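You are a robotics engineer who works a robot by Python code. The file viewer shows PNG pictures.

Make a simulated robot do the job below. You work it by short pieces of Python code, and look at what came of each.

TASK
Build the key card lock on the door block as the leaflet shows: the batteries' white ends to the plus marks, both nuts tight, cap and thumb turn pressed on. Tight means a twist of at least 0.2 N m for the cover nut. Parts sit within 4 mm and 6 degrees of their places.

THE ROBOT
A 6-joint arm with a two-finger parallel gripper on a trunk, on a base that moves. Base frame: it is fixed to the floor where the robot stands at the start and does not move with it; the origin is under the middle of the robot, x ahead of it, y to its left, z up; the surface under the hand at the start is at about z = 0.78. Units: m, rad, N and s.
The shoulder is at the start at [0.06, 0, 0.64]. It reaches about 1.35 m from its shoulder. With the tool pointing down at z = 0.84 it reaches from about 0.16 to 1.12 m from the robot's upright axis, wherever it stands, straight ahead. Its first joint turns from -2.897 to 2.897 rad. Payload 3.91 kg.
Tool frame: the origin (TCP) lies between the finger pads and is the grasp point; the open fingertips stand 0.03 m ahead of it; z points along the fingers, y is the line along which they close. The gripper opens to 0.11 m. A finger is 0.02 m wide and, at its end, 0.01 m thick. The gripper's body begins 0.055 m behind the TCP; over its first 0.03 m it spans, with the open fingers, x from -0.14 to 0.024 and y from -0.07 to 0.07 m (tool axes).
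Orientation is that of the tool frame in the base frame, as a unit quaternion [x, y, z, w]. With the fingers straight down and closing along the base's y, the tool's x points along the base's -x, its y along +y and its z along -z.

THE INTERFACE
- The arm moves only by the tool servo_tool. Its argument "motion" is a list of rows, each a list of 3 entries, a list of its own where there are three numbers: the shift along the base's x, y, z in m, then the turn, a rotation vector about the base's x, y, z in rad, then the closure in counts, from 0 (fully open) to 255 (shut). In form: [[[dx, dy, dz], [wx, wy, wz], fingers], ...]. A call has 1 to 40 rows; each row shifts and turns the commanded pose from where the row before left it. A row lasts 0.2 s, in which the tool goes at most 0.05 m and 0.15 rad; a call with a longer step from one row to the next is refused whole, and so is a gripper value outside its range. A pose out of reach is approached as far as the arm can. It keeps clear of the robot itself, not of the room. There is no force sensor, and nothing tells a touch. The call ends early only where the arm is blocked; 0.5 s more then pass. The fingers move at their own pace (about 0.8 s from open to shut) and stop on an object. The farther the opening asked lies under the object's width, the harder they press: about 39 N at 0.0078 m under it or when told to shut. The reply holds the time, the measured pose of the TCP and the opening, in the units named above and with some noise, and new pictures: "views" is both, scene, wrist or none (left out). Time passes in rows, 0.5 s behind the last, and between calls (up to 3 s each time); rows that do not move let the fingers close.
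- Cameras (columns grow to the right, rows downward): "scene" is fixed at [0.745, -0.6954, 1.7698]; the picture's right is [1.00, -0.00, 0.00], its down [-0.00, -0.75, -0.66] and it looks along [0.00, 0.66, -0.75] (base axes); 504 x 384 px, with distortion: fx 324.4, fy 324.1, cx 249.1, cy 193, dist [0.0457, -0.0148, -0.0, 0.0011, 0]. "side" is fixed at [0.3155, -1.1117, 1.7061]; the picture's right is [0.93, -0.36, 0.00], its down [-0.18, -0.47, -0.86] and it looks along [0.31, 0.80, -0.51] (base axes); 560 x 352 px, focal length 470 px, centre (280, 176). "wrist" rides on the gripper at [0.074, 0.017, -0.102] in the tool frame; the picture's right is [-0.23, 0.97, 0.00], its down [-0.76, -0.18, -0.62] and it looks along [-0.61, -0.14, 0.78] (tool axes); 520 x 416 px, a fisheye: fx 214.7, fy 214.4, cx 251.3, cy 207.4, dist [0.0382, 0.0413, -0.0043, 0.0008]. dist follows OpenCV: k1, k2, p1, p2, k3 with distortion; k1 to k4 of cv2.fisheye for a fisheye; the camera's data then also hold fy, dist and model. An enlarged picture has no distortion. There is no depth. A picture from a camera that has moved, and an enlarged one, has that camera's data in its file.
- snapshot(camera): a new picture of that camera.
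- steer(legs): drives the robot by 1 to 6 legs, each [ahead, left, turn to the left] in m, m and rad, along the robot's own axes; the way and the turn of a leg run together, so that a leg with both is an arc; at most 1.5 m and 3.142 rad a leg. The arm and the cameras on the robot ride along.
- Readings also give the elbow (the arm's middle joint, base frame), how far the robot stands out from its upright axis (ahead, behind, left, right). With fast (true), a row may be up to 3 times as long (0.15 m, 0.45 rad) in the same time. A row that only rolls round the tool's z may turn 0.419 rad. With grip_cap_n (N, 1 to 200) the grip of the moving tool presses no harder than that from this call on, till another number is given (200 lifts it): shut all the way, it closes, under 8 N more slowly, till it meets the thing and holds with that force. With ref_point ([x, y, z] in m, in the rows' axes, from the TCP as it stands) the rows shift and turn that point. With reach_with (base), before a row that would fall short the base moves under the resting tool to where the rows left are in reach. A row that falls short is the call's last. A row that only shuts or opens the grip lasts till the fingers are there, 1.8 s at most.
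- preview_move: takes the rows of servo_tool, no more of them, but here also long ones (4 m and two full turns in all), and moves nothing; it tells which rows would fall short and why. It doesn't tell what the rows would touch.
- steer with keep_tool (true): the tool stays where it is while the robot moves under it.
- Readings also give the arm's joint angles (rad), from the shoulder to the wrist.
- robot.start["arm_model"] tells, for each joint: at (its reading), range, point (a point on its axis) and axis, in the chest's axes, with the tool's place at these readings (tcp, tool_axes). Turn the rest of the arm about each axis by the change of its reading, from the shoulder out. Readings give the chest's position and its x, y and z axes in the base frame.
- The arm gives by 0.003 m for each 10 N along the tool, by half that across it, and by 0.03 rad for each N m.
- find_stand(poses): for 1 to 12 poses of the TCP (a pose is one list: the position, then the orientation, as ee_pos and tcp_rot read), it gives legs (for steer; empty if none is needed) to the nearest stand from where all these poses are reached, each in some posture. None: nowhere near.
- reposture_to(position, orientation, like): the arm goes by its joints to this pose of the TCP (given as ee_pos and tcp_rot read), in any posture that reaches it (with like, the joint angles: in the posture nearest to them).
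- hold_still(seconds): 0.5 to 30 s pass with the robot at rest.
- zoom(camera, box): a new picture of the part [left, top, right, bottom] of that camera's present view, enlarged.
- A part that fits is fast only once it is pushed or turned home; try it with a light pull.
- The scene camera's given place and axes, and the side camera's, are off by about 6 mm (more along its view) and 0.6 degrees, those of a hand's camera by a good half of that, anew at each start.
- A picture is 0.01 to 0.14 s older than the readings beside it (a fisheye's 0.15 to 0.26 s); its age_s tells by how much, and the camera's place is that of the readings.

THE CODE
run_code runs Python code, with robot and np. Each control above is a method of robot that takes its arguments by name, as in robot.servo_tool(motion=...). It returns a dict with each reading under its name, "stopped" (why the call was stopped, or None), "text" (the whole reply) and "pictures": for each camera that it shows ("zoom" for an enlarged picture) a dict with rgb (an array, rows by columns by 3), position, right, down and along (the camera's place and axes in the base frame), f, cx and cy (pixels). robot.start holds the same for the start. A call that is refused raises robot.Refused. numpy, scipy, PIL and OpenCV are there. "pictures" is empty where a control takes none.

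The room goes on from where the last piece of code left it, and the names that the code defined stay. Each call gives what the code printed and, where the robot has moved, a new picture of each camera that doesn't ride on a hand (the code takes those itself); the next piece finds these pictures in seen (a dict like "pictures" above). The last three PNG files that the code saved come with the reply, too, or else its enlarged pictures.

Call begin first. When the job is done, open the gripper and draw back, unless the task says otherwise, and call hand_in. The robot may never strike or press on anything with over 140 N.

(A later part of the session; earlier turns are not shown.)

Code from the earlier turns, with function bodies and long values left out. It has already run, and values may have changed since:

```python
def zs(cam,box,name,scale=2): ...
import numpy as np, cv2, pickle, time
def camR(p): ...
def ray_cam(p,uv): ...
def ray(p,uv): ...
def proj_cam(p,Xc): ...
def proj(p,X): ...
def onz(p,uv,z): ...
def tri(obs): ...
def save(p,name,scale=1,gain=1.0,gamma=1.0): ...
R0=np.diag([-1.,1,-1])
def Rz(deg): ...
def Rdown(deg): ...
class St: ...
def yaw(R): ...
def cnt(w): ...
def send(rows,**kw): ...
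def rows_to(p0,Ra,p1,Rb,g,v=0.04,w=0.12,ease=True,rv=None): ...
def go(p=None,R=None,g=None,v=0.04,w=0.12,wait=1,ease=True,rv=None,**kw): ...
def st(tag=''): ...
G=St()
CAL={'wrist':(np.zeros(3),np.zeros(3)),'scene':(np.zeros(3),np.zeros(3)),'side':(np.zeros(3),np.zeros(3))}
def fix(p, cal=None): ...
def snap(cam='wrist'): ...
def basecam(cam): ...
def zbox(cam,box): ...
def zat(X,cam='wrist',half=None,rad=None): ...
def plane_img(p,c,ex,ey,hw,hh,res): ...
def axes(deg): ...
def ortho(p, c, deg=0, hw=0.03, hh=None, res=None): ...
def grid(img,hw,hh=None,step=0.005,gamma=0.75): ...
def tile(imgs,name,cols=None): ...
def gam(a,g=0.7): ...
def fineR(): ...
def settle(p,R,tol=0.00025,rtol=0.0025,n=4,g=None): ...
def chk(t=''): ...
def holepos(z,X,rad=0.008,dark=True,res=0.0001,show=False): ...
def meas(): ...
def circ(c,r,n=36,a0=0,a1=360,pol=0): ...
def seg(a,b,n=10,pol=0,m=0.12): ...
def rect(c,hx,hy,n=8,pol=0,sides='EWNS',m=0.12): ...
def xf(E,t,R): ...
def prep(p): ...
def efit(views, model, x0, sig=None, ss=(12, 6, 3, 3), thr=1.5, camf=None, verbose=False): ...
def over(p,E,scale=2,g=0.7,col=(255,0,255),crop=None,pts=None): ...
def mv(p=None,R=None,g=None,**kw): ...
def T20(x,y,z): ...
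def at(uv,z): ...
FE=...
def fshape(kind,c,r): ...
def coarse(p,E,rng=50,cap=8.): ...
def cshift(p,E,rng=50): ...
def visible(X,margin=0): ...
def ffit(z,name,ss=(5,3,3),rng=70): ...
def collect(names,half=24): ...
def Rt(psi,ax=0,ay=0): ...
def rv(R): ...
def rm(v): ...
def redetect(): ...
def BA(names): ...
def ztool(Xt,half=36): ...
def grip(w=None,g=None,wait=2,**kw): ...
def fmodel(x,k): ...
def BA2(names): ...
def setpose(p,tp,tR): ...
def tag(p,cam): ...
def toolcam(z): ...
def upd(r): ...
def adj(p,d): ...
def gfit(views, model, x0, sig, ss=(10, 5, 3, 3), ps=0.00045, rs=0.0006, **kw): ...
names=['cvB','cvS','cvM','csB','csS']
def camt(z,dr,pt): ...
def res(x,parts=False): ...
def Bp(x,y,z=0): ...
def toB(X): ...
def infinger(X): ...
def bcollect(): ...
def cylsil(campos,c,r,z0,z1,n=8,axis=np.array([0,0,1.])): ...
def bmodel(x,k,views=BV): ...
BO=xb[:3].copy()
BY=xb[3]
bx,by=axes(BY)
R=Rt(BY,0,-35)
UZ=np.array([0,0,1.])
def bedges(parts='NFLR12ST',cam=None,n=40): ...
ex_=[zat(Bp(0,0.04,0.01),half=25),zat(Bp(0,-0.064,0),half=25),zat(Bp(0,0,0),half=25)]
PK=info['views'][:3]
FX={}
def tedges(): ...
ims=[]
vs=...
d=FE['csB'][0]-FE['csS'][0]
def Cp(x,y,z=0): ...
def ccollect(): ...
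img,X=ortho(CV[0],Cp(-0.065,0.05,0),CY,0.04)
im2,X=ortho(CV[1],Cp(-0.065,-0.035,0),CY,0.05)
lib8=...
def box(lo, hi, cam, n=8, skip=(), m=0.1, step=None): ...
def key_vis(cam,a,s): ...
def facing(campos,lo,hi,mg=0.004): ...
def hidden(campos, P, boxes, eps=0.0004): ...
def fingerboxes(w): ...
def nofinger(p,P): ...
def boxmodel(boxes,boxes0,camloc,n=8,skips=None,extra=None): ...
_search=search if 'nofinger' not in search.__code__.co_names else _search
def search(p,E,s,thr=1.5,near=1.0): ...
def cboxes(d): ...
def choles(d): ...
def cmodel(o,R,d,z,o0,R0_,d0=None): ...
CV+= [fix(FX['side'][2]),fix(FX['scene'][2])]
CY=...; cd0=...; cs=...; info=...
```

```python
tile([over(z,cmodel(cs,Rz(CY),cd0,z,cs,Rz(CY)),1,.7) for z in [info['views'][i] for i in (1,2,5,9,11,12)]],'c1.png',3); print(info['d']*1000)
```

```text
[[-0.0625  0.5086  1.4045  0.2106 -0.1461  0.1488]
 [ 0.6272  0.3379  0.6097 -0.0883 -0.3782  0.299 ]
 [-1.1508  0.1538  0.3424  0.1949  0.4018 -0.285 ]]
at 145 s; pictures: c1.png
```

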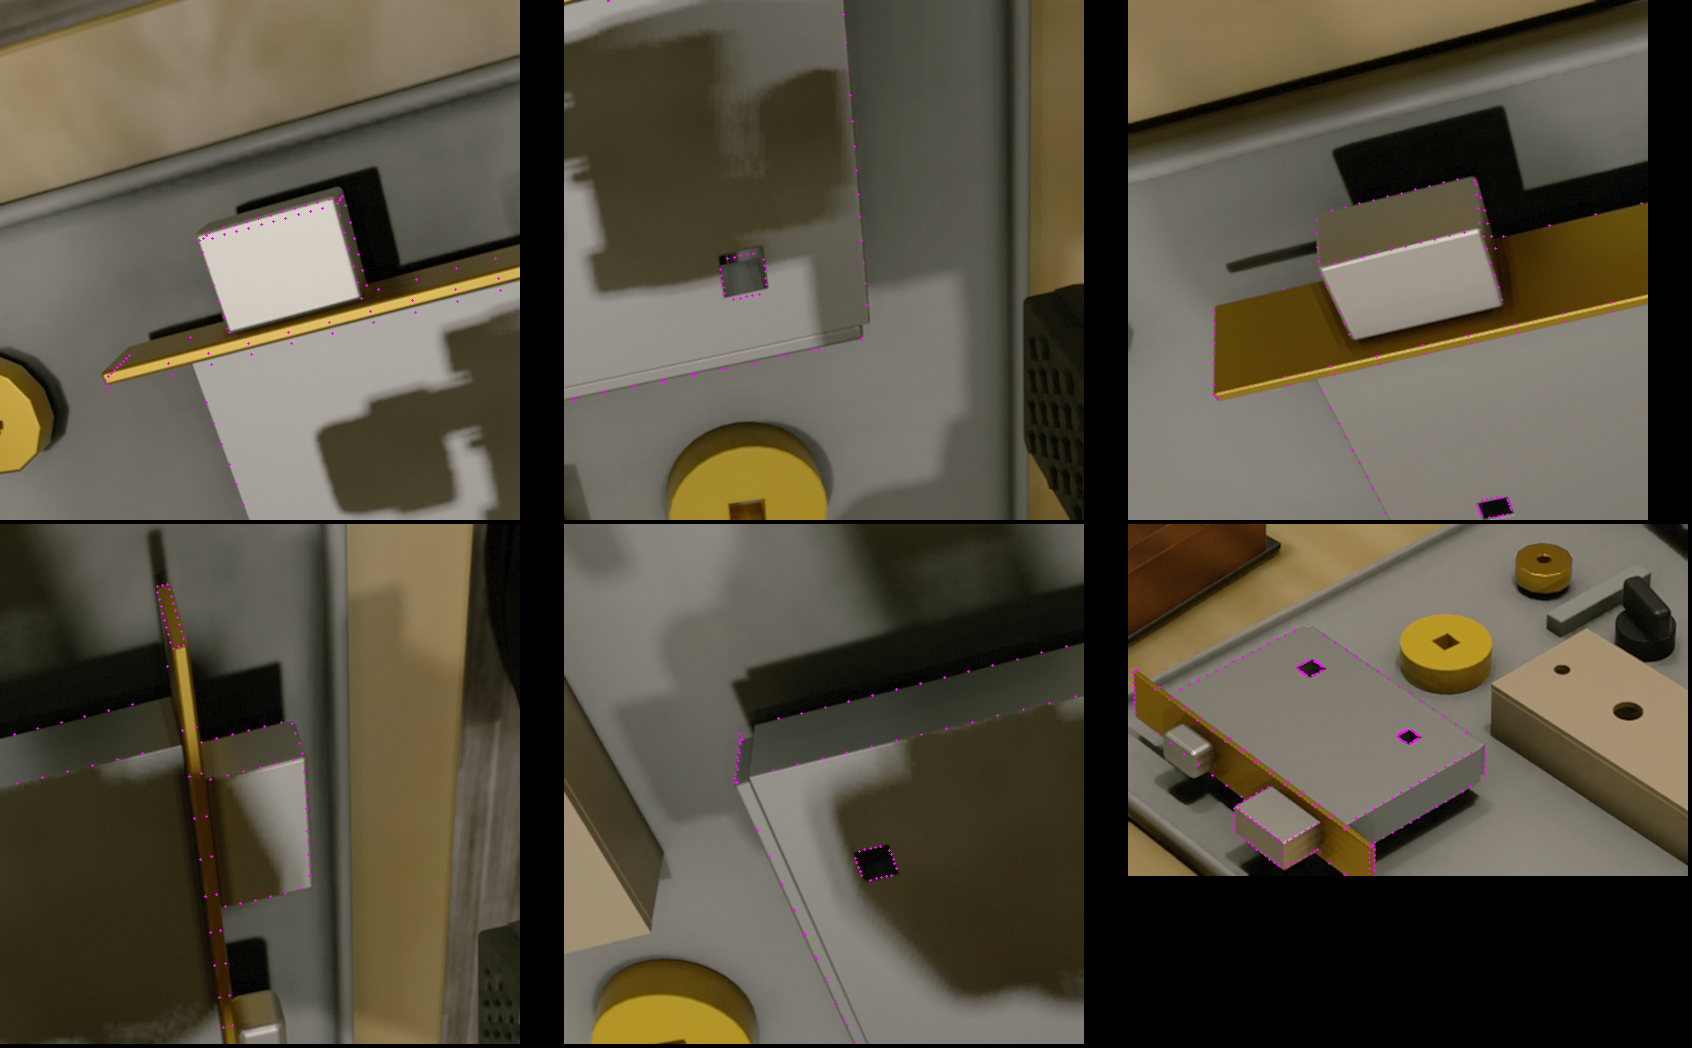

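```python
cs=(FE['csB'][0]+FE['csS'][0])/2; CY=20.3
cd0=np.array([18,57.7,18.3,3,1.5,-63,-60,77.7,12,-83,-47.5,-16.5,7,4.8,3.8])/1000
for it,ss in enumerate([(10,6,4),(4,3,2)]):
    x,info=gfit(CV,lambda x,k:cmodel(x[:3],Rz(x[3]),x[4:],CV[k],cs,Rz(CY)),np.r_[cs,CY,cd0],[.0003]*3+[.3]+[.00003 if it==0 else 0.0005]*13+[.0001]*2,ss=ss,verbose=True)
    print(x[:4],np.round(x[4:]*1000,2)); cs=x[:3];CY=x[3];cd0=x[4:]
print(info['d']*1000)
tile([over(z,cmodel(cs,Rz(CY),cd0,z,cs,Rz(CY)),1,.7) for z in [info['views'][i] for i in (1,2,5,9,11,12)]],'c2.png',3)
```

```text
fit inl 1021/1304/3041 med 0.46 px
[ 0.7246 -0.0498  0.8177 20.2075] [ 18.08  57.67  18.31   3.06   1.45 -62.91 -60.07  77.66  11.98 -83.06 -47.52 -16.49   7.01   4.76   3.8 ]
fit inl 825/1027/3011 med 0.33 px
[ 0.7246 -0.0496  0.8175 20.2389] [ 18.64  57.61  18.42   2.62   1.53 -62.7  -59.86  77.7   11.94 -83.71 -47.31 -16.65   7.45   4.73   3.79]
[[-0.4491  0.1189  0.6254 -0.0042  0.1743 -0.021 ]
 [ 0.167  -0.042   0.3655 -0.1051 -0.3234 -0.0326]
 [-0.2899  0.4354  0.4894 -0.0817 -0.183   0.0501]]
at 145 s; pictures: c2.png
```

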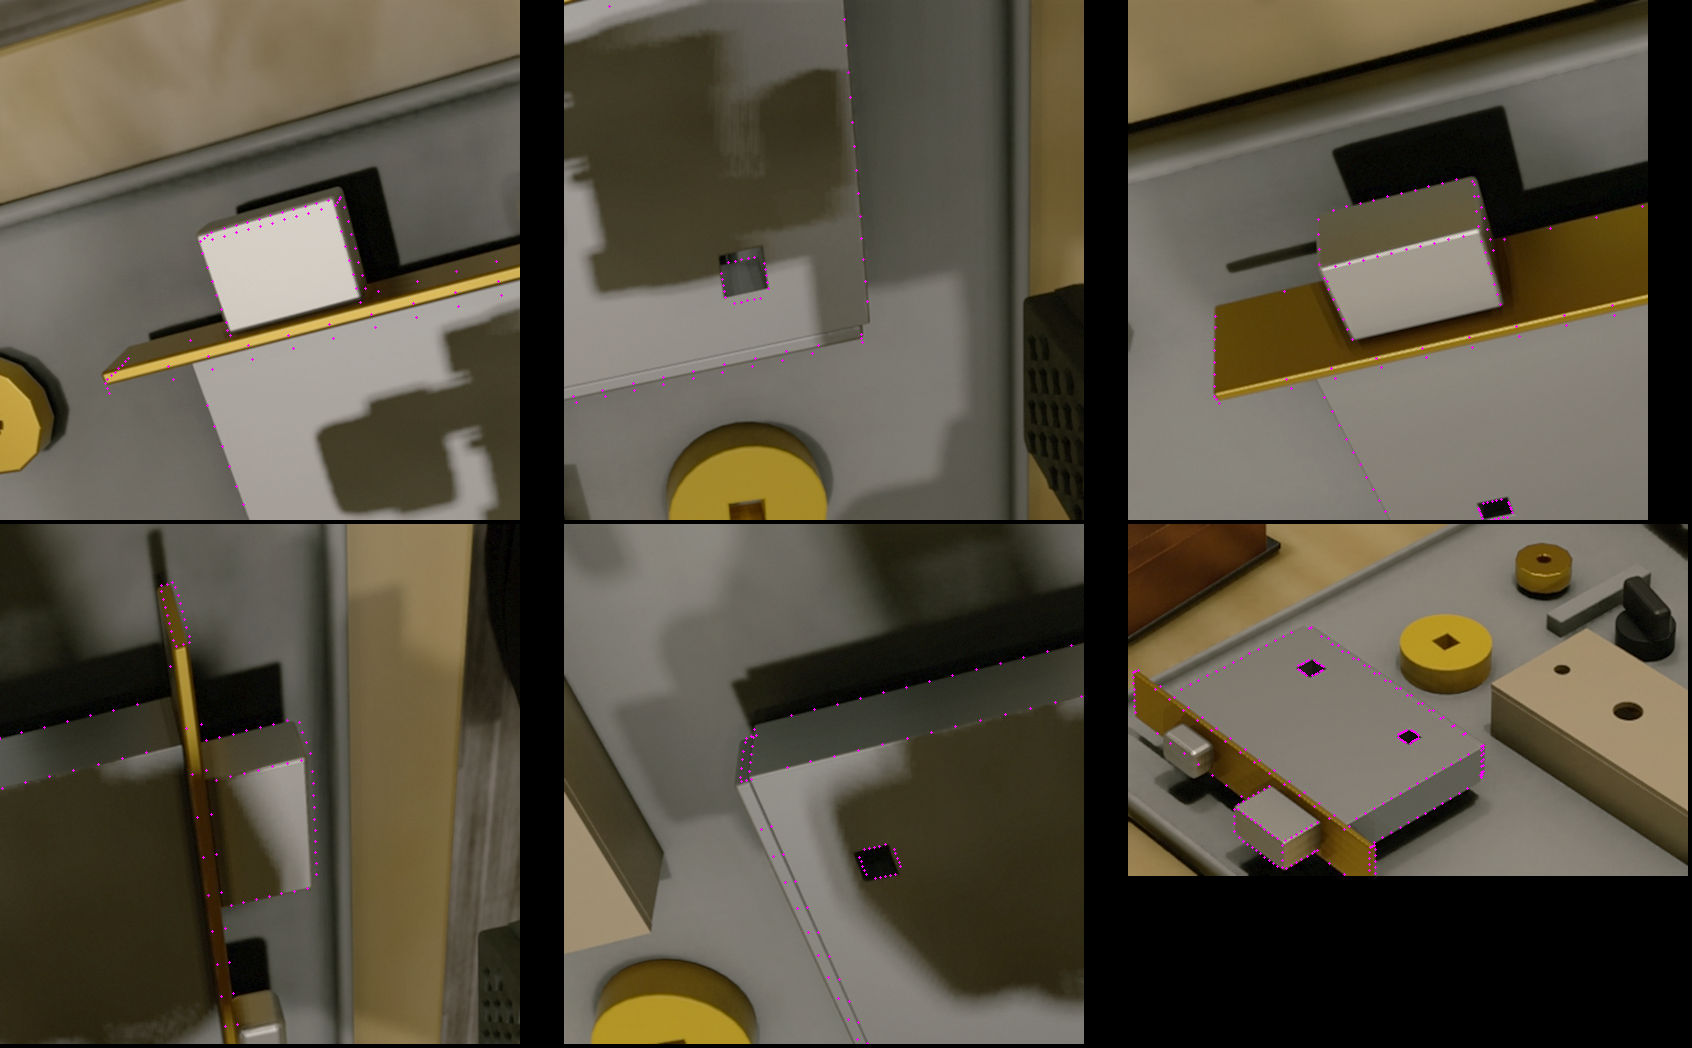

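```python
cs=(FE['csB'][0]+FE['csS'][0])/2; CY=20.3
x,info=gfit(CV,lambda x,k:xf(choles(cd0),x[:3],x[3]),np.r_[cs,CY],[.0002]*3+[.3],ss=(14,8,4,3),verbose=True); print(x,info['d']*1000); cs=x[:3];CY=x[3]
CV2=info['views']
ims=[]
for i,c in [(2,(0.01,0.045,0)),(10,(0.01,0.045,0)),(11,(0.01,-0.045,0)),(1,(-0.07,-0.035,-0.002)),(5,(-0.07,-0.035,-0.002)),(9,(-0.07,-0.035,-0.002))]:
    img,X=ortho(CV2[i],Cp(*c),CY,0.025,res=0.0001); ims.append(grid(img,0.025,step=0.005))
tile(ims,'c3.png',3)
```

```text
fit inl 221/232/560 med 0.22 px
[ 0.7245 -0.0499  0.8178 20.3254] [[ 1.3236  0.5205  0.7155  0.1001 -0.4056  0.123 ]
 [ 0.3604 -0.0882  1.129   0.0486 -0.356  -0.0187]
 [-1.123   0.009   0.503   0.2628  0.3303 -0.0088]]
at 145 s; pictures: c3.png
```

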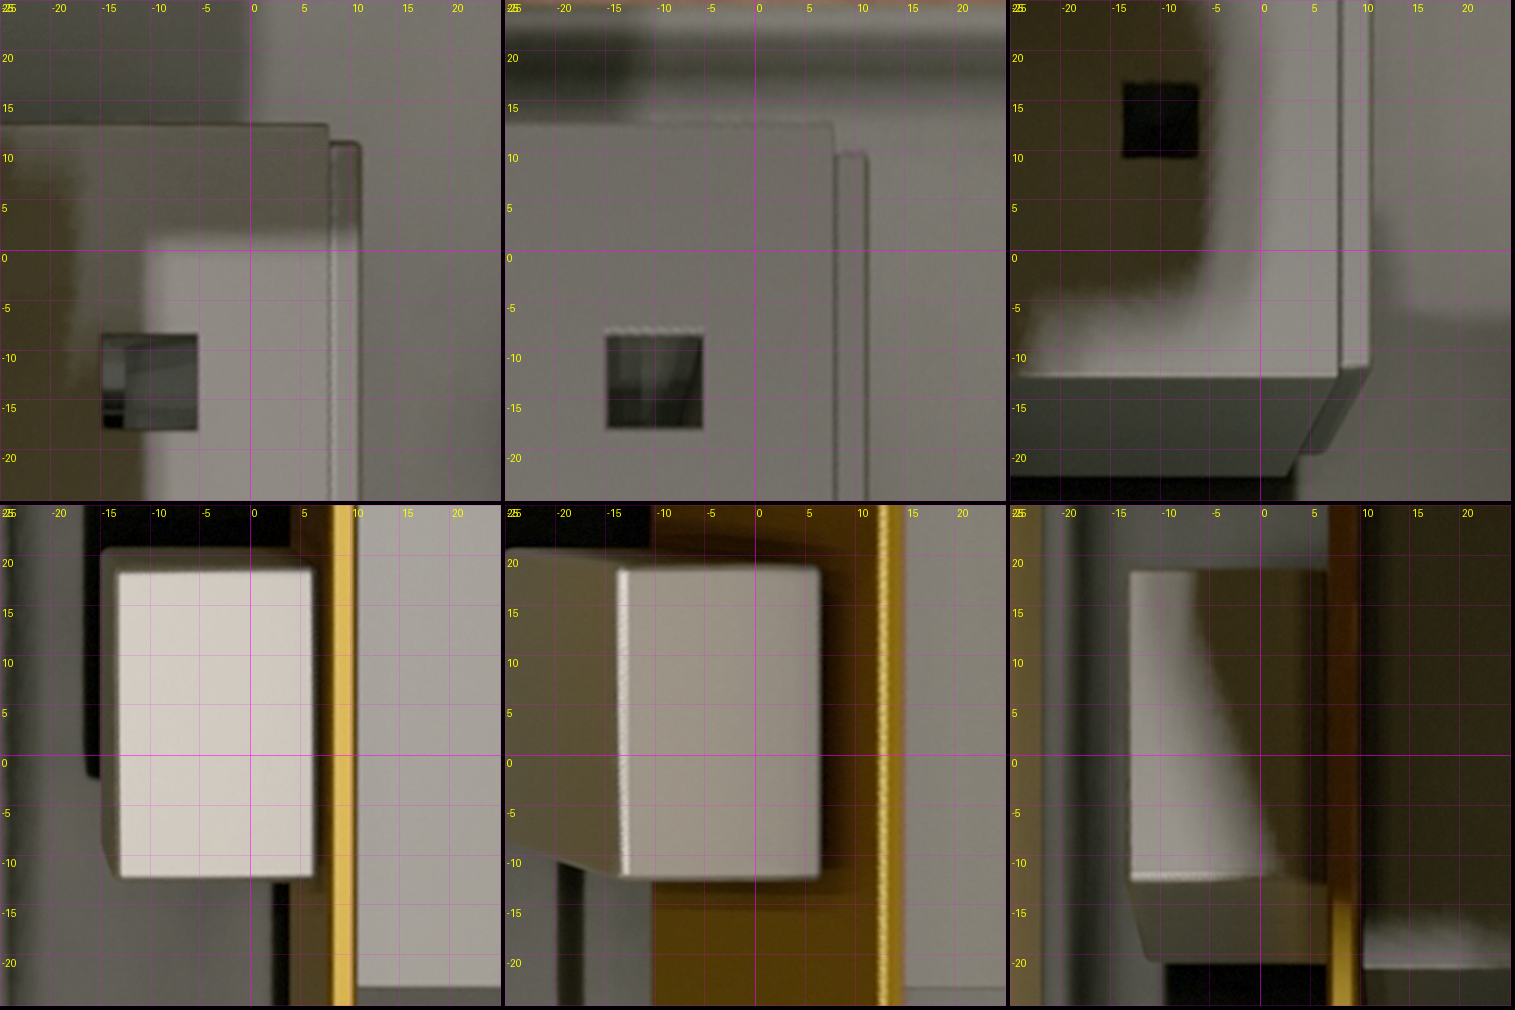

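```python
cd0=np.array([18,57.7,18.4,3,1.7,-63,-60,77.7,12,-83.3,-47.6,-16.4,7,4.8,3.8])/1000
lib9=r'''
gfit.__defaults__=((14,8,4,3),0.0008,0.0006)
def pose6(o,R,x): return np.array(o)+x[:3], rm(x[3:6])@R
def pfit(views,mod,o,R,sig=(.002,.002,.002,0,0,.02),ss=(14,8,4,3),verbose=True,**kw):
    # pose of a thing; cameras stay as given. mod(o,R,view,o0,R0)->edges
    x,info=efit(views,lambda x,k:mod(*pose6(o,R,x),views[k],o,R),np.zeros(6),sig,ss=ss,verbose=False,**kw)
    if verbose: print('  fit %d/%d/%d med %.2f  shift mm'%(info['inl'],info['n'],info['tot'],info['med']),np.round(x[:3]*1000,2),'rot deg',np.round(np.degrees(x[3:]),2),'sd',np.round(info['sd'][:3]*1000,2))
    return (*pose6(o,R,x),info)
def rel(tp,tR,cur,curR,g=None,rot=True,**kw):
    # move so that the tool, seen now at (cur,curR), comes to (tp,tR)
    dR=tR@curR.T if rot else np.eye(3)
    r=go(G.cp+(np.array(tp)-cur),dR@G.cR,g,**kw); G.tp=G.cp+G.off; G.tR=G.cR.copy(); return r
def sh(d,R=None,g=None,**kw):
    r=go(G.cp+np.array(d,float),G.cR if R is None else R@G.cR,g,**kw); G.tp=G.cp+G.off; G.tR=G.cR.copy(); return r
NP=[0]
def show(imgs,cols=None):
    NP[0]+=1; tile(imgs,'p%04d.png'%NP[0],cols)
def euler(R,deg=0): return np.round(np.degrees(rv(Rz(-deg)@R)),2)
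'''
open('lib9.py','w').write(lib9); exec(lib9)
def cmod(o,R,z,o0,R0_): return cmodel(o,R,cd0,z,o0,R0_)
mv(Cp(-0.06,-0.05,0.13),CY); mv(Cp(-0.0745,-0.032,0.05),CY,g=cnt(0.046),wait=3)
vs=[zat(Cp(*q),half=h) for q,h in [((-0.072,-0.032,-0.005),30),((-0.06,0.045,-0.005),36),((-0.06,-0.07,0),25)]]
o,R,info=pfit(vs,cmod,cs,Rz(CY)); o,R,info=pfit(vs,cmod,o,R)
show([over(z,cmod(o,R,z,o,R),1) for z in vs]); print(((vs[0]['tp']-o)@R)*1000, euler(vs[0]['tRe']@R0,CY))
```

```text
fit 46/82/603 med 0.94  shift mm [ 0.05 -0.25  0.15] rot deg [ 0.    0.   -0.06] sd [0.04 0.04 0.09]
  fit 41/82/603 med 0.98  shift mm [0.01 0.01 0.01] rot deg [0.   0.   0.01] sd [0.04 0.04 0.09]
[-75.2202 -30.9471  50.4416] [0.01 0.05 0.28]
at 150 s; pictures: scene, side, p0001.png
```

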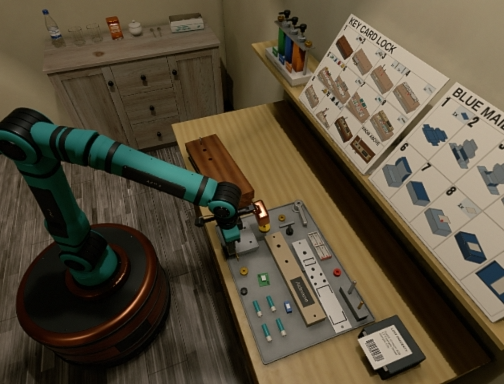

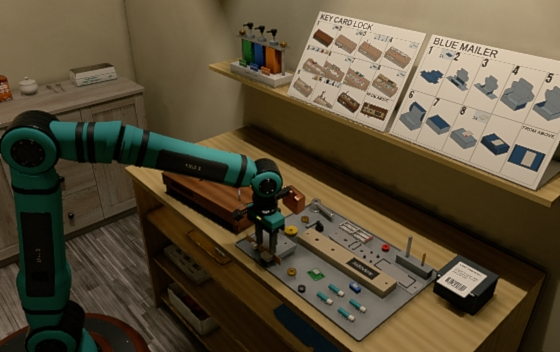

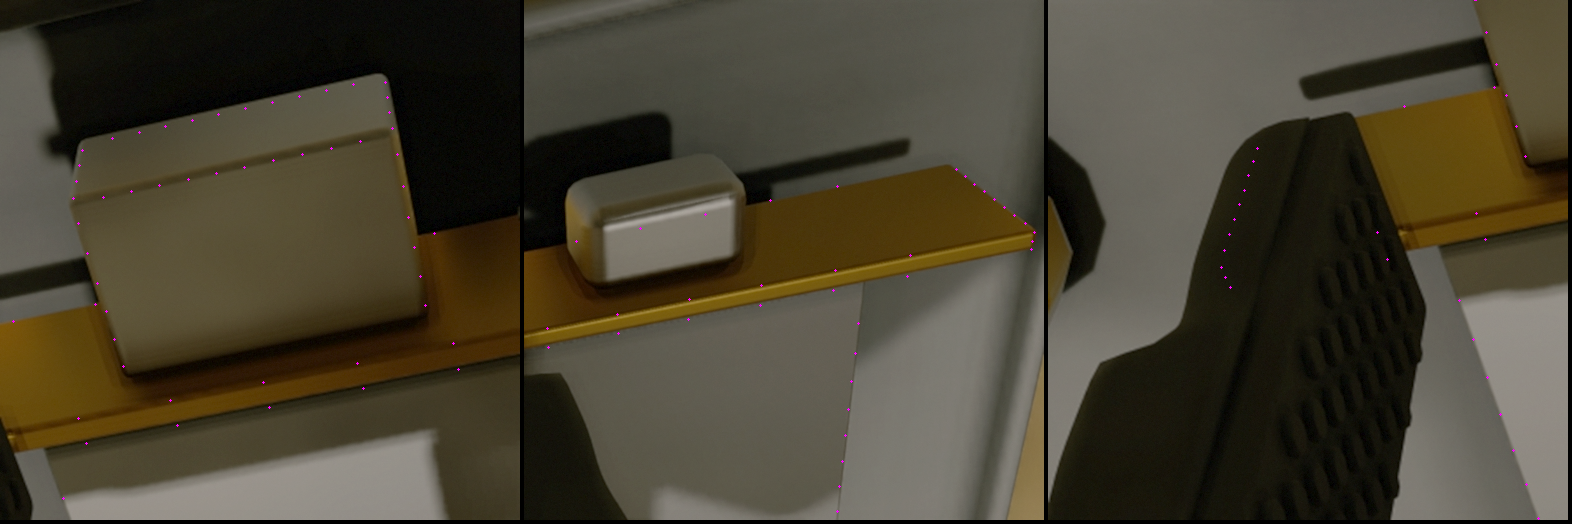

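```python
rel(o+R@[-0.0748,-0.032,0.0078],R@R0,vs[0]['tp'],vs[0]['tRe'],v=0.015,wait=2); st()
z1=zat(Cp(-0.072,-0.032,-0.005),half=45)
grip(g=255); st('gripped')
z2=zat(Cp(-0.072,-0.032,-0.005),half=45)
sh([0,0,0.012],v=0.005); sh([0,0,0.04],v=0.015,wait=3); st('lifted')
z3=zat(Cp(-0.072,-0.032,0.047),half=45)
show([gam(z['rgb']) for z in (z1,z2,z3)])
co=o+[0,0,0.052]
hv=[zat(co+R@[-0.03,0,0],c,half=36) for c in('scene','side')]
show([over(z,cmod(co,R,z,co,R),1.5) for z in hv])
```

```text
pos [ 0.6645 -0.1061  0.8249] err mm [-2.8  0.5  2. ] yaw 20.04 roterr mrad [-2.  0.  1.] w 0.0462 q7 -0.53
gripped pos [ 0.6642 -0.106   0.8249] err mm [-3.1  0.6  2. ] yaw 20.04 roterr mrad [-2.  2.  1.] w 0.0316 q7 -0.53
lifted pos [ 0.668  -0.1049  0.8749] err mm [0.7 1.7 0. ] yaw 20.15 roterr mrad [-0.  1.  3.] w 0.0316 q7 -0.53
at 156 s; pictures: scene, side, p0002.png, p0003.png
```

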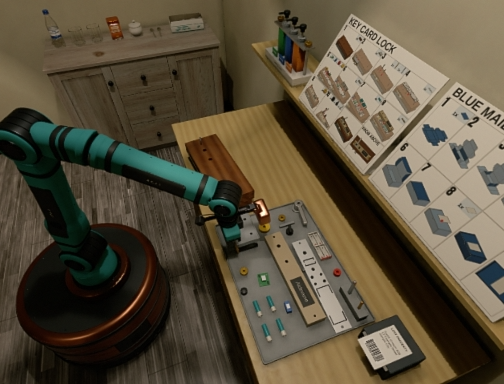

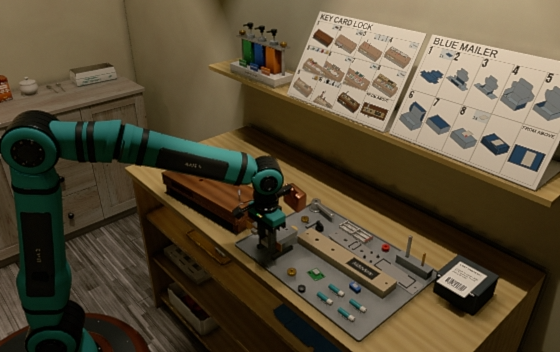

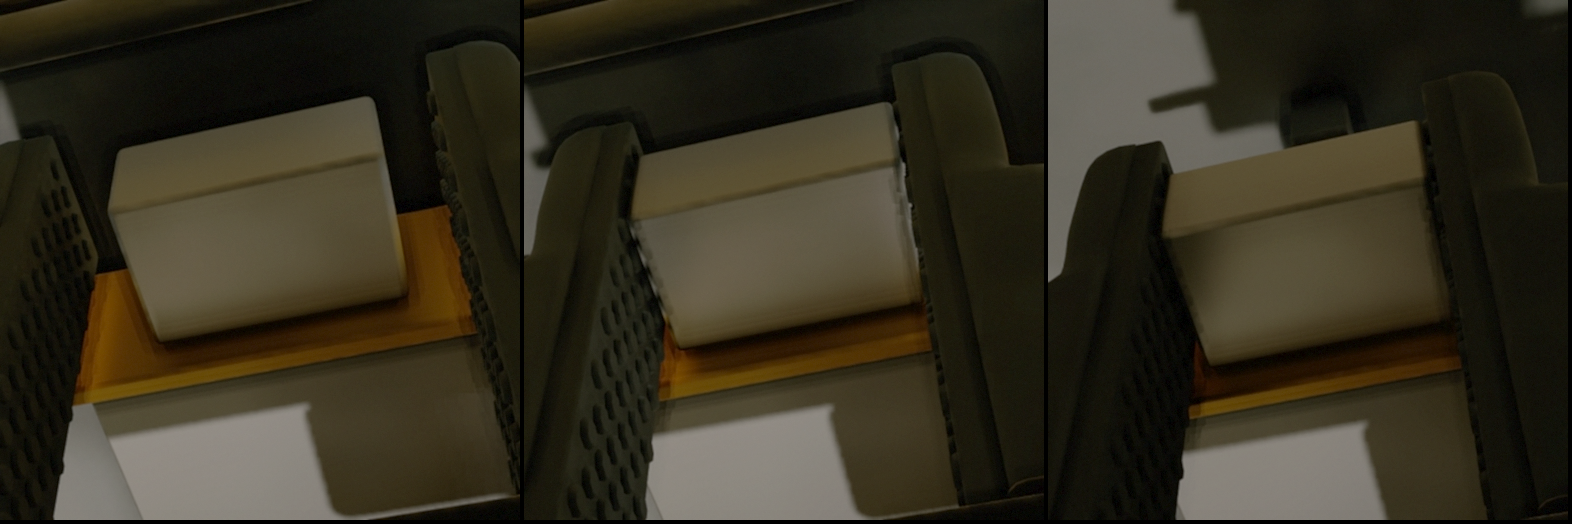

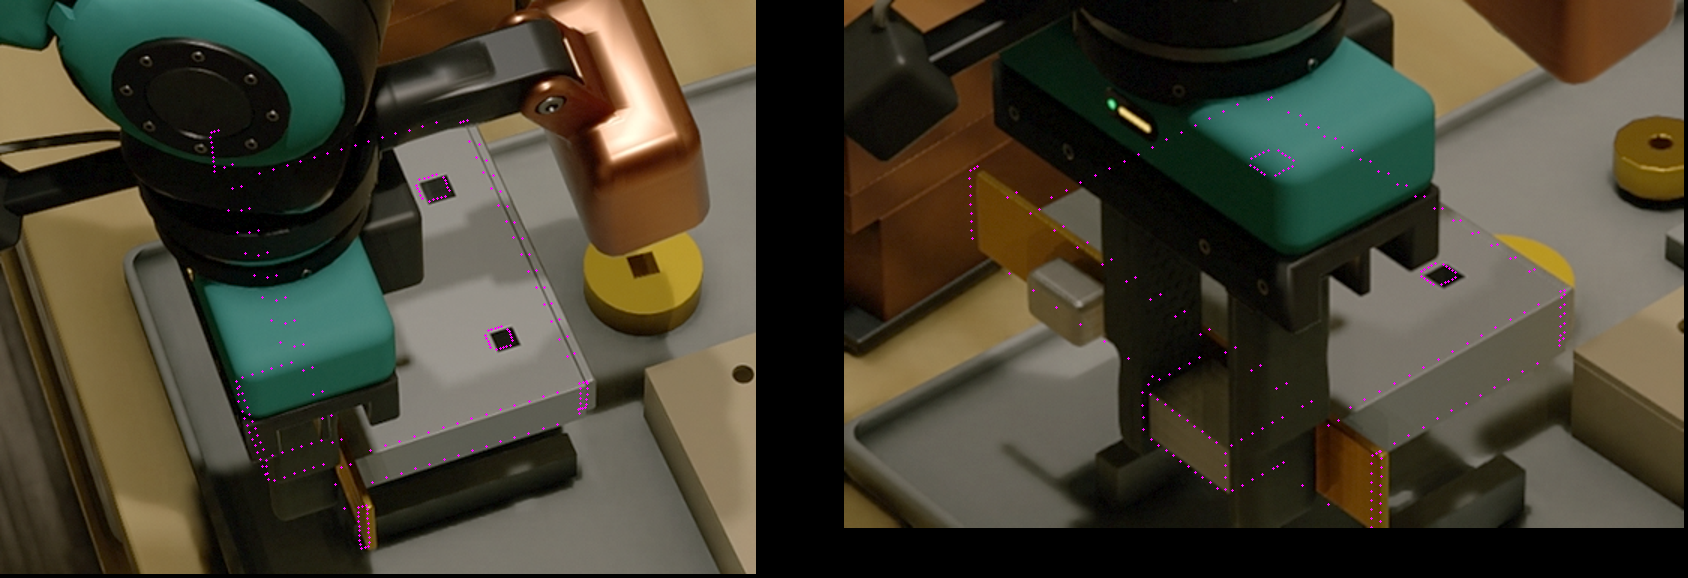

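```python
print(toB(G.pos))
G.off=np.array([0,0.0005,0.0012])
mv(Bp(-0.175,-0.45,0.03),BY,v=0.025); mv(Bp(-0.175,-0.064,0.03),BY,v=0.035); mv(Bp(-0.168,-0.064,-0.006),BY,v=0.012,wait=3); st()
Ht=np.array([-0.0748,0.032,0.0078]); HR=R0.copy()   # case origin and axes in the tool frame
w0=snap(); save(w0,'a.png',2,gamma=.7)
def caseviews(Ht,HR):
    tp=G.pos; tR=G.R; o=tp+tR@Ht; R=tR@HR
    vw=[zat(o+R@np.array(q),half=h) for q,h in [((-0.072,-0.032,-0.005),30),((-0.06,0.045,-0.005),40),((-0.06,-0.075,0),30),((-0.0,0.045,0),30)]]
    vf=[zat(o+R@[-0.01,-0.02,0],c,half=34) for c in('scene','side')]
    return vw,vf
vw,vf=caseviews(Ht,HR)
o=vw[0]['tp']+vw[0]['tRe']@Ht; R=vw[0]['tRe']@HR
show([over(z,np.vstack([cmod(o,R,z,o,R),bedges(cam=z['position'],n=100)]),1) for z in vw+vf],3)
```

```text
[-0.088  -0.4603  0.007 ]
 pos [0.4188 0.2116 0.863 ] err mm [ 0.3 -1.1  2.3] yaw 26.82 roterr mrad [5. 3. 2.] w 0.0316 q7 0.07
at 163 s; pictures: scene, side, a.png, p0004.png
```

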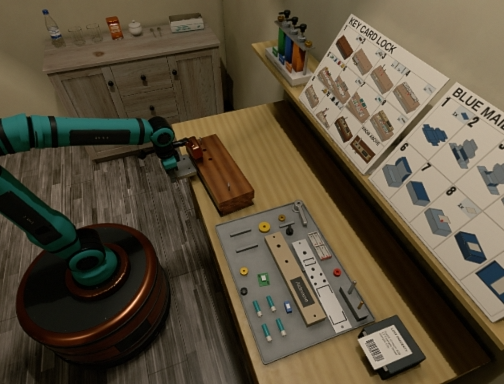

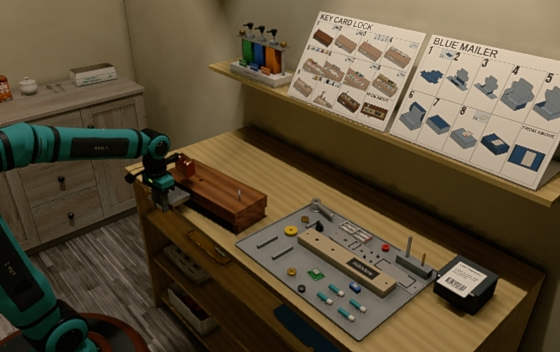

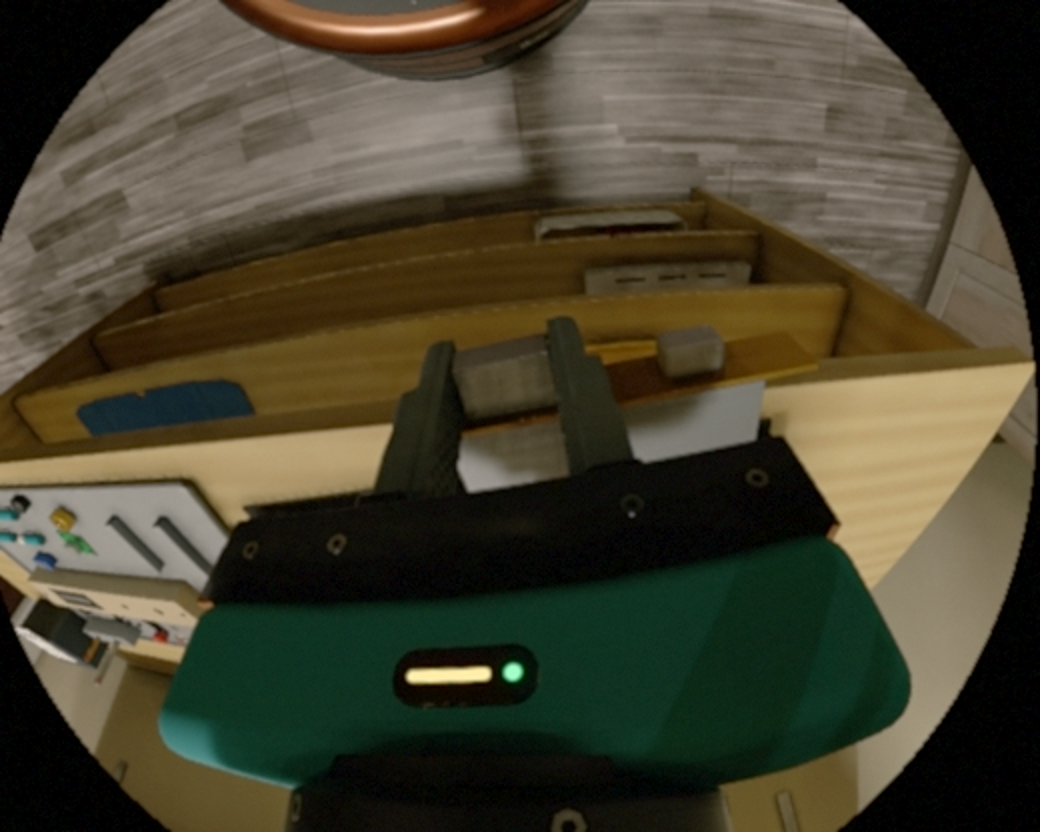

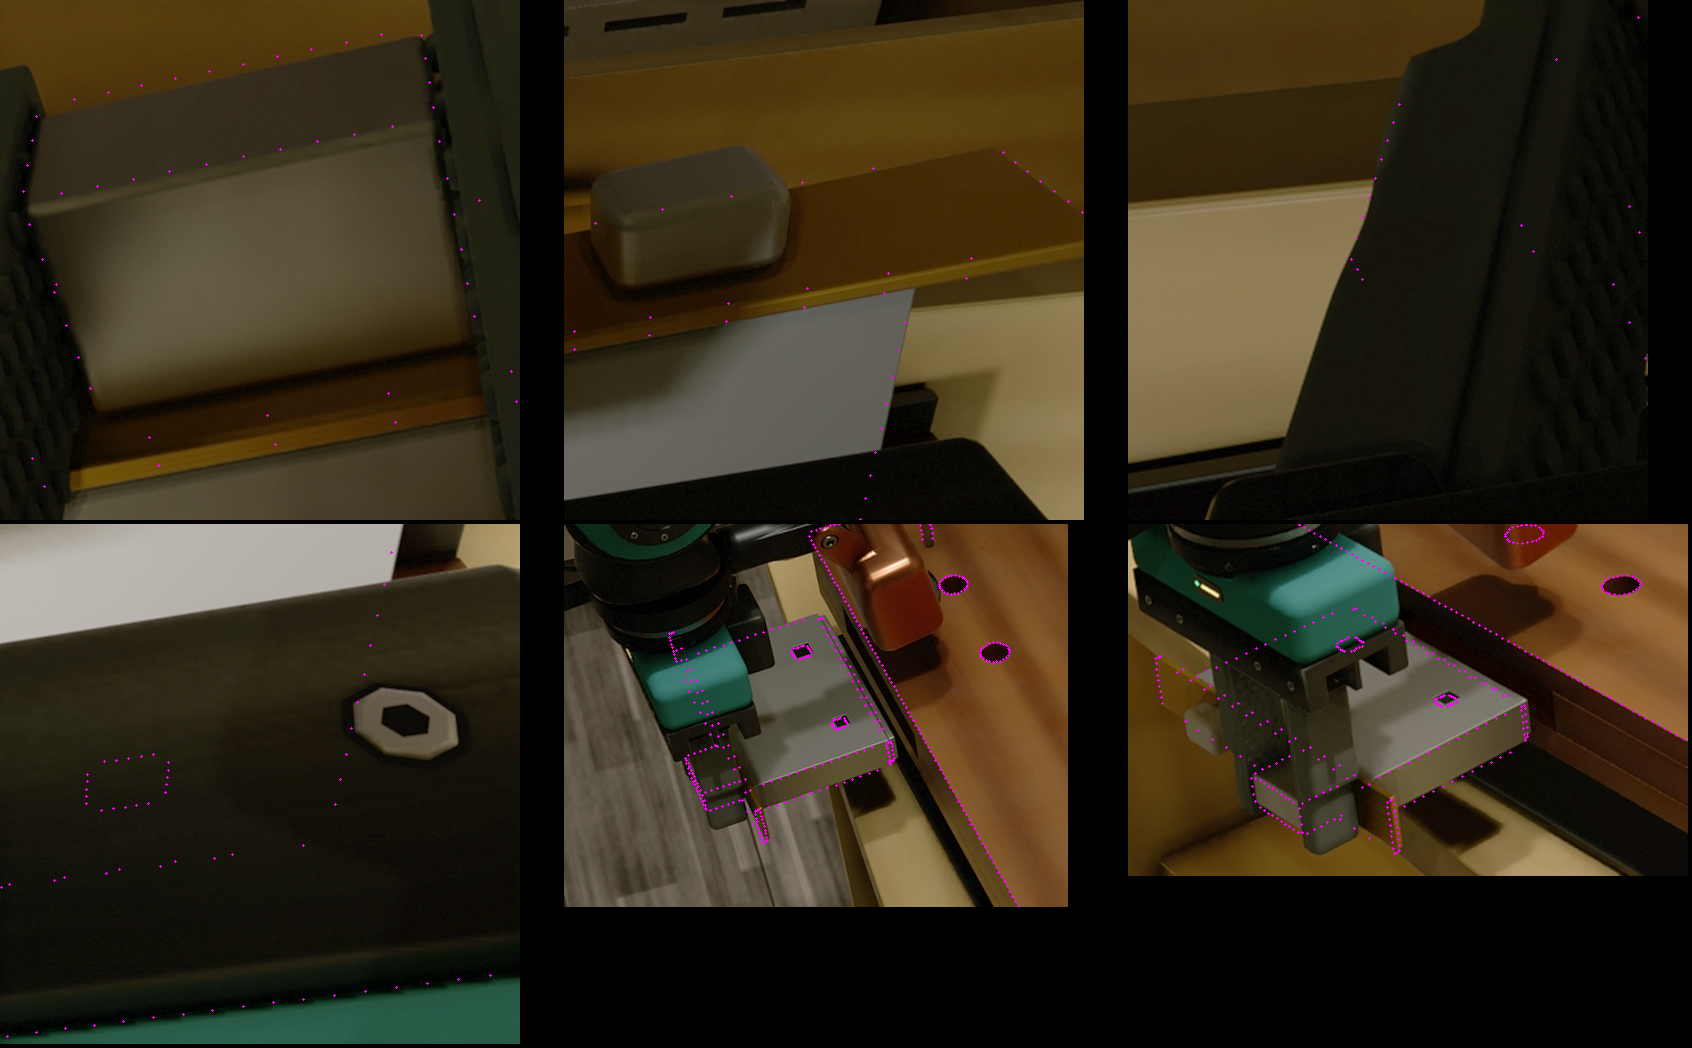

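```python
def nofinger(p,P):
    tp=p.get('tp',p['tcp']); R=p.get('tRe',p['tR'])
    bxs=fingerboxes(p['w'])
    if p['cam']!='wrist': bxs=bxs+[([-0.055,-0.065,-0.27],[0.055,0.065,-0.1]),([0.05,-0.01,-0.14],[0.10,0.04,-0.09]),([-0.14,-0.02,-0.17],[0,0.02,-0.12])]
    return ~hidden((p['position']-tp)@R,(P-tp)@R,bxs)
def cmod2(o,R,z,o0,R0_):
    d=cd0; E=np.vstack([choles(d),choles(d),seg([-0.055,-.0577,0],[0.018,-.0577,0],25),seg([-0.055,-.0577,-0.0184],[0.018,-.0577,-0.0184],25),seg([-0.055,.0577,0],[0.018,.0577,0],25),
        seg([0.021,-.056,-0.0017],[0.021,.056,-0.0017],25),seg([-0.0615,-.0777,-0.0212],[-0.0615,-.0777,0.0028],0),seg([-0.063,-.0777,0.0028],[-0.063,-.05,0.0028],0)])
    return xf(E,o,R)
def caseB(o,R): 
    nose=toB(o+R@[0.018,0,-0.0092]); tail=toB(o+R@[-0.06,0,-0.0092])
    print('nose',np.round((nose-[-0.06,-0.032,-0.023])*1000,2),'tail',np.round((tail-[-0.06,-0.032,-0.023])*1000,2),'rot',euler(R,BY))
caseB(o,R)
o1,R1,info=pfit(vf,cmod2,o,R,sig=(.002,.002,.002,.004,.02,.005),ss=(5,3,2,2)); caseB(o1,R1)
o2,R2,info=pfit(vf,cmod,o,R,sig=(.002,.002,.002,.004,.02,.005),ss=(5,3,2,2)); caseB(o2,R2)
o3,R3,info=pfit(vw[:3],cmod,o+0.0006*bx,R,sig=(.001,.001,.001,.004,.02,.005),ss=(14,8,4,3)); caseB(o3,R3)
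for z in vf:
    _,_,i=pfit([z],lambda o,R,z,o0,R0_:xf(xf(xf(bedges('NF12L',z['position'],100),-BO,0),0,-BY),o,R),BO,Rz(BY),sig=(.001,0,.001,0,0,0),ss=(3,2))
show([over(z,cmod2(o1,R1,z,o,R),1.7) for z in vf])
```

```text
nose [-15.85  -1.4    1.35] tail [-93.85  -1.43   1.35] rot [0.33 0.   0.02]
  fit 183/195/360 med 0.38  shift mm [0.65 1.33 0.78] rot deg [0.17 0.1  0.34] sd [0.14 0.32 0.28]
nose [-14.67  -0.37   2.13] tail [-92.67  -0.86   2.14] rot [0.52 0.01 0.36]
  fit 194/217/489 med 0.36  shift mm [0.48 1.31 0.63] rot deg [ 0.01 -0.04  0.43] sd [0.09 0.3  0.24]
nose [-14.83  -0.32   2.  ] tail [-92.83  -0.94   1.94] rot [ 0.31 -0.04  0.46]
  fit 36/48/597 med 0.47  shift mm [-0.37  0.43  1.  ] rot deg [-0.11 -1.03  0.07] sd [0.08 0.08 0.33]
nose [-15.25  -0.92   2.63] tail [-93.24  -1.05   1.44] rot [-0.23 -0.88  0.09]
  fit 79/79/298 med 0.08  shift mm [-0.15  0.   -0.01] rot deg [0. 0. 0.] sd [0.09 0.   0.2 ]
  fit 60/60/298 med 0.11  shift mm [-0.2   0.    0.01] rot deg [0. 0. 0.] sd [0.18 0.   0.16]
at 163 s; pictures: p0005.png
```

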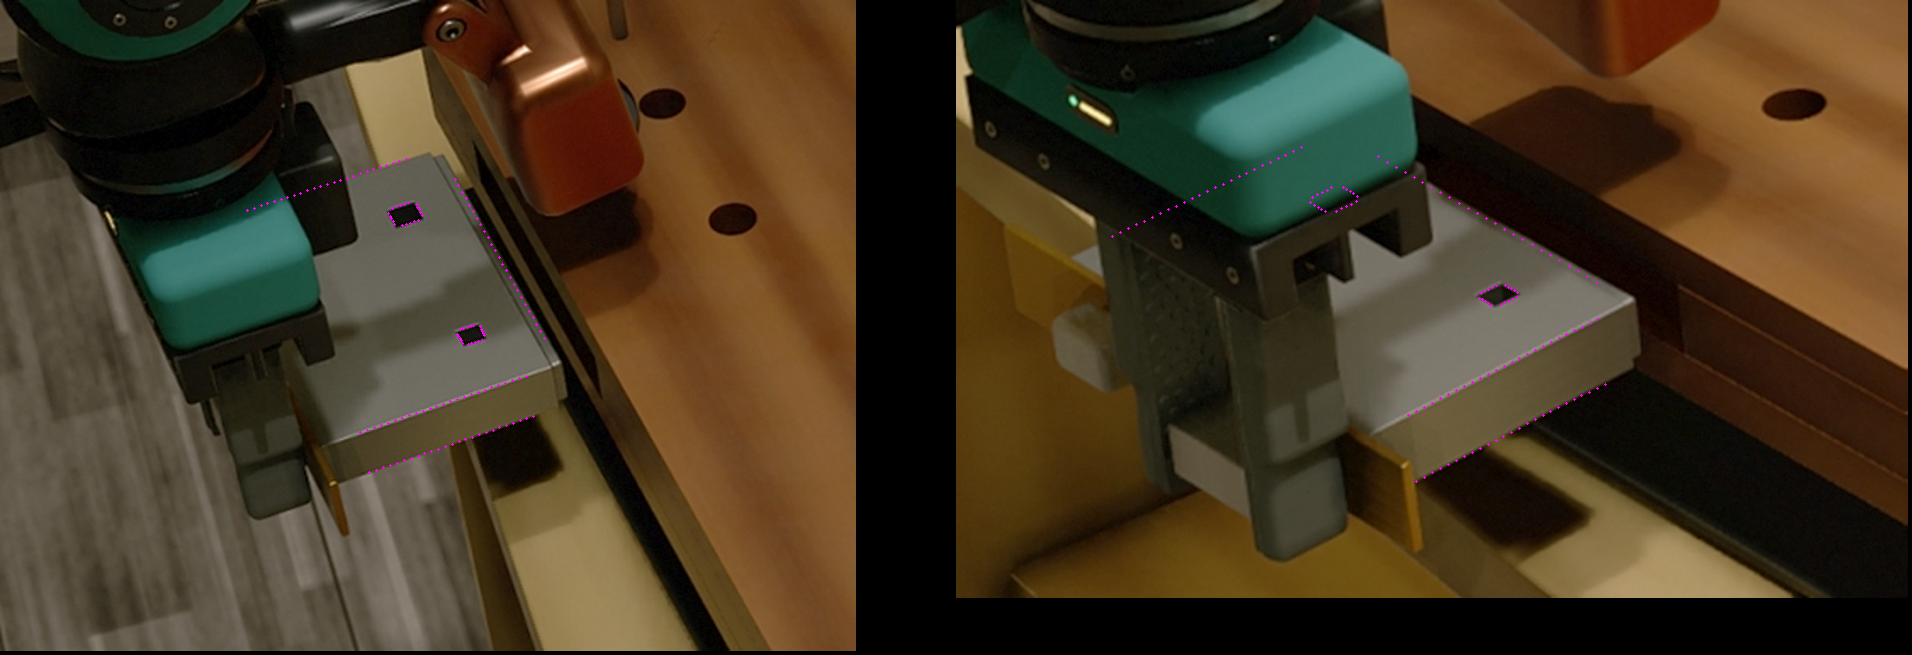

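```python
def carry(oc,Rc,od,Rd,k=1.0,**kw):
    dR=rm(rv(Rd@Rc.T)*k); tp=G.pos; d=od+dR@(tp-oc)-tp
    return sh(d,dR,**kw)
def casefix(o,R):
    vf=[zat(o+R@[-0.01,-0.02,0],c,half=34) for c in('scene','side')]
    o1,R1,info=pfit(vf,cmod2,o,R,sig=(.001,.001,.001,.003,.006,.005),ss=(6,3,2,2)); o1,R1,info=pfit(vf,cmod,o1,R1,sig=(.001,.001,.001,.003,.006,.005),ss=(2,2),verbose=False); caseB(o1,R1); return o1,R1,vf
def cgoal(dx): return Bp(dx,-0.032,-0.023+0.0092)
oc=(o1+o2)/2; Rc=rm(rv(R2@R1.T)/2)@R1
od=cgoal(-0.078-0.007); carry(oc,Rc,od,Rz(BY),k=0.85,v=0.003,wait=2); st()
oc,Rc,vf=casefix(od,Rz(BY)); print(toB(G.pos)*1000)
show([over(z,cmod2(oc,Rc,z,oc,Rc),1.5) for z in vf])
```

```text
pos [0.4234 0.2174 0.8611] err mm [-1.4  0.4  2.3] yaw 26.71 roterr mrad [-1.  3.  6.] w 0.0316 q7 0.07
  fit 183/200/360 med 0.42  shift mm [-0.77  1.41 -0.88] rot deg [0.11 0.03 0.28] sd [0.15 0.31 0.26]
nose [-7.29  1.95 -0.95] tail [-85.29   1.29  -1.05] rot [ 0.04 -0.07  0.49]
[-161.7285  -62.4294   -6.7604]
at 165 s; pictures: scene, side, p0006.png
```

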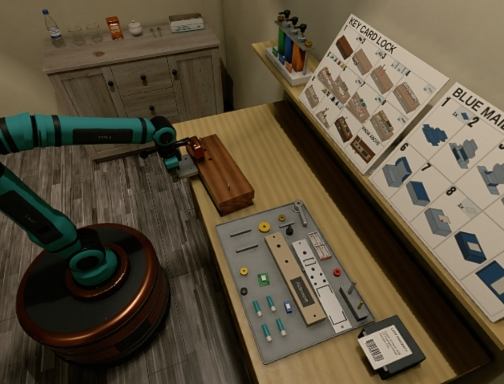

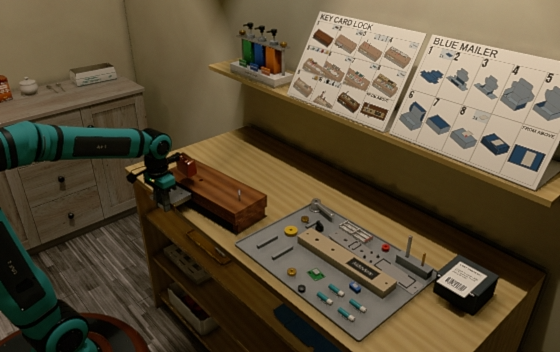

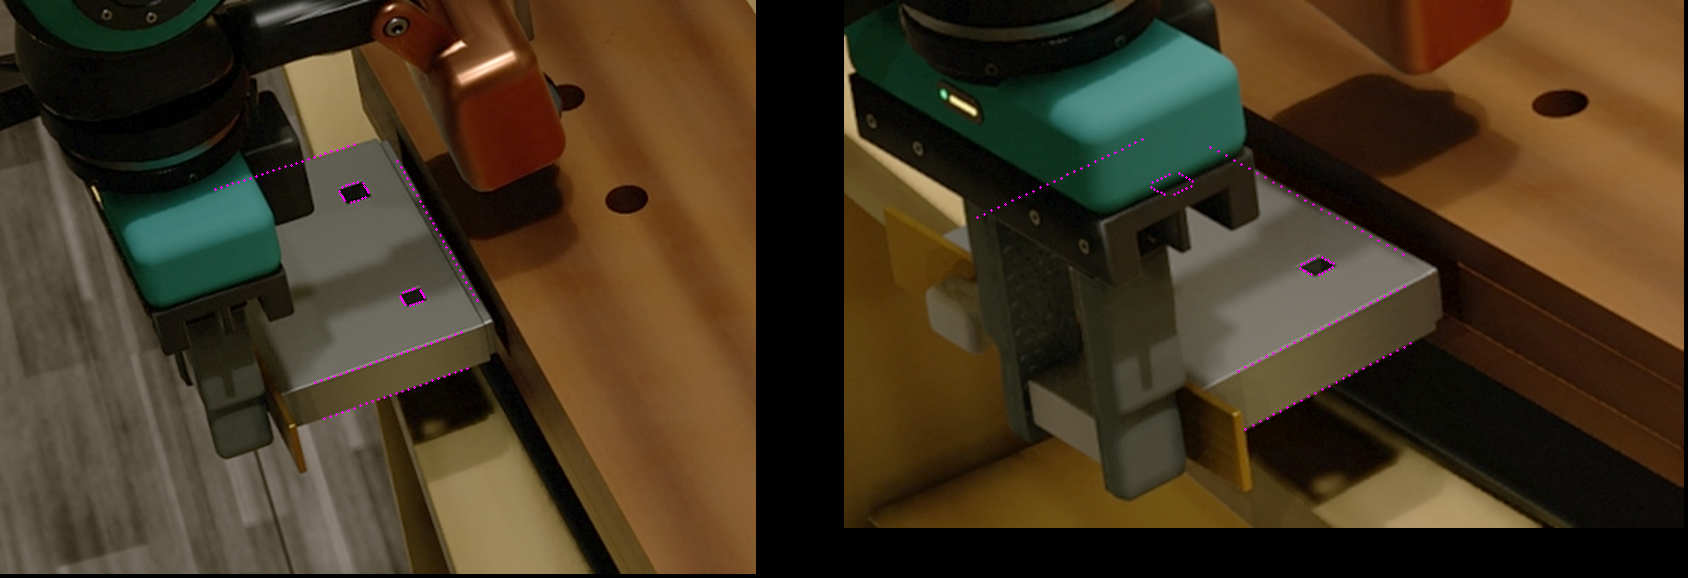

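```python
od=cgoal(-0.078-0.004); carry(oc,Rc,od+0.0003*by,Rz(BY),k=0.8,v=0.002,wait=2); st()
oc,Rc,vf=casefix(od,Rz(BY)); print(toB(G.pos)*1000)
show([over(z,cmod2(oc,Rc,z,oc,Rc),1.2) for z in vf])
```

```text
pos [0.4271 0.2184 0.8633] err mm [-0.9  0.9  3.4] yaw 26.24 roterr mrad [ 2. -3.  5.] w 0.0316 q7 0.08
  fit 186/195/360 med 0.36  shift mm [-0.62  0.54  0.79] rot deg [ 0.12 -0.    0.15] sd [0.12 0.3  0.25]
nose [-4.45  0.57  1.02] tail [-82.45   0.51   0.61] rot [-0.03 -0.3   0.04]
[-157.9737  -63.1983   -4.5604]
at 166 s; pictures: scene, side, p0007.png
```

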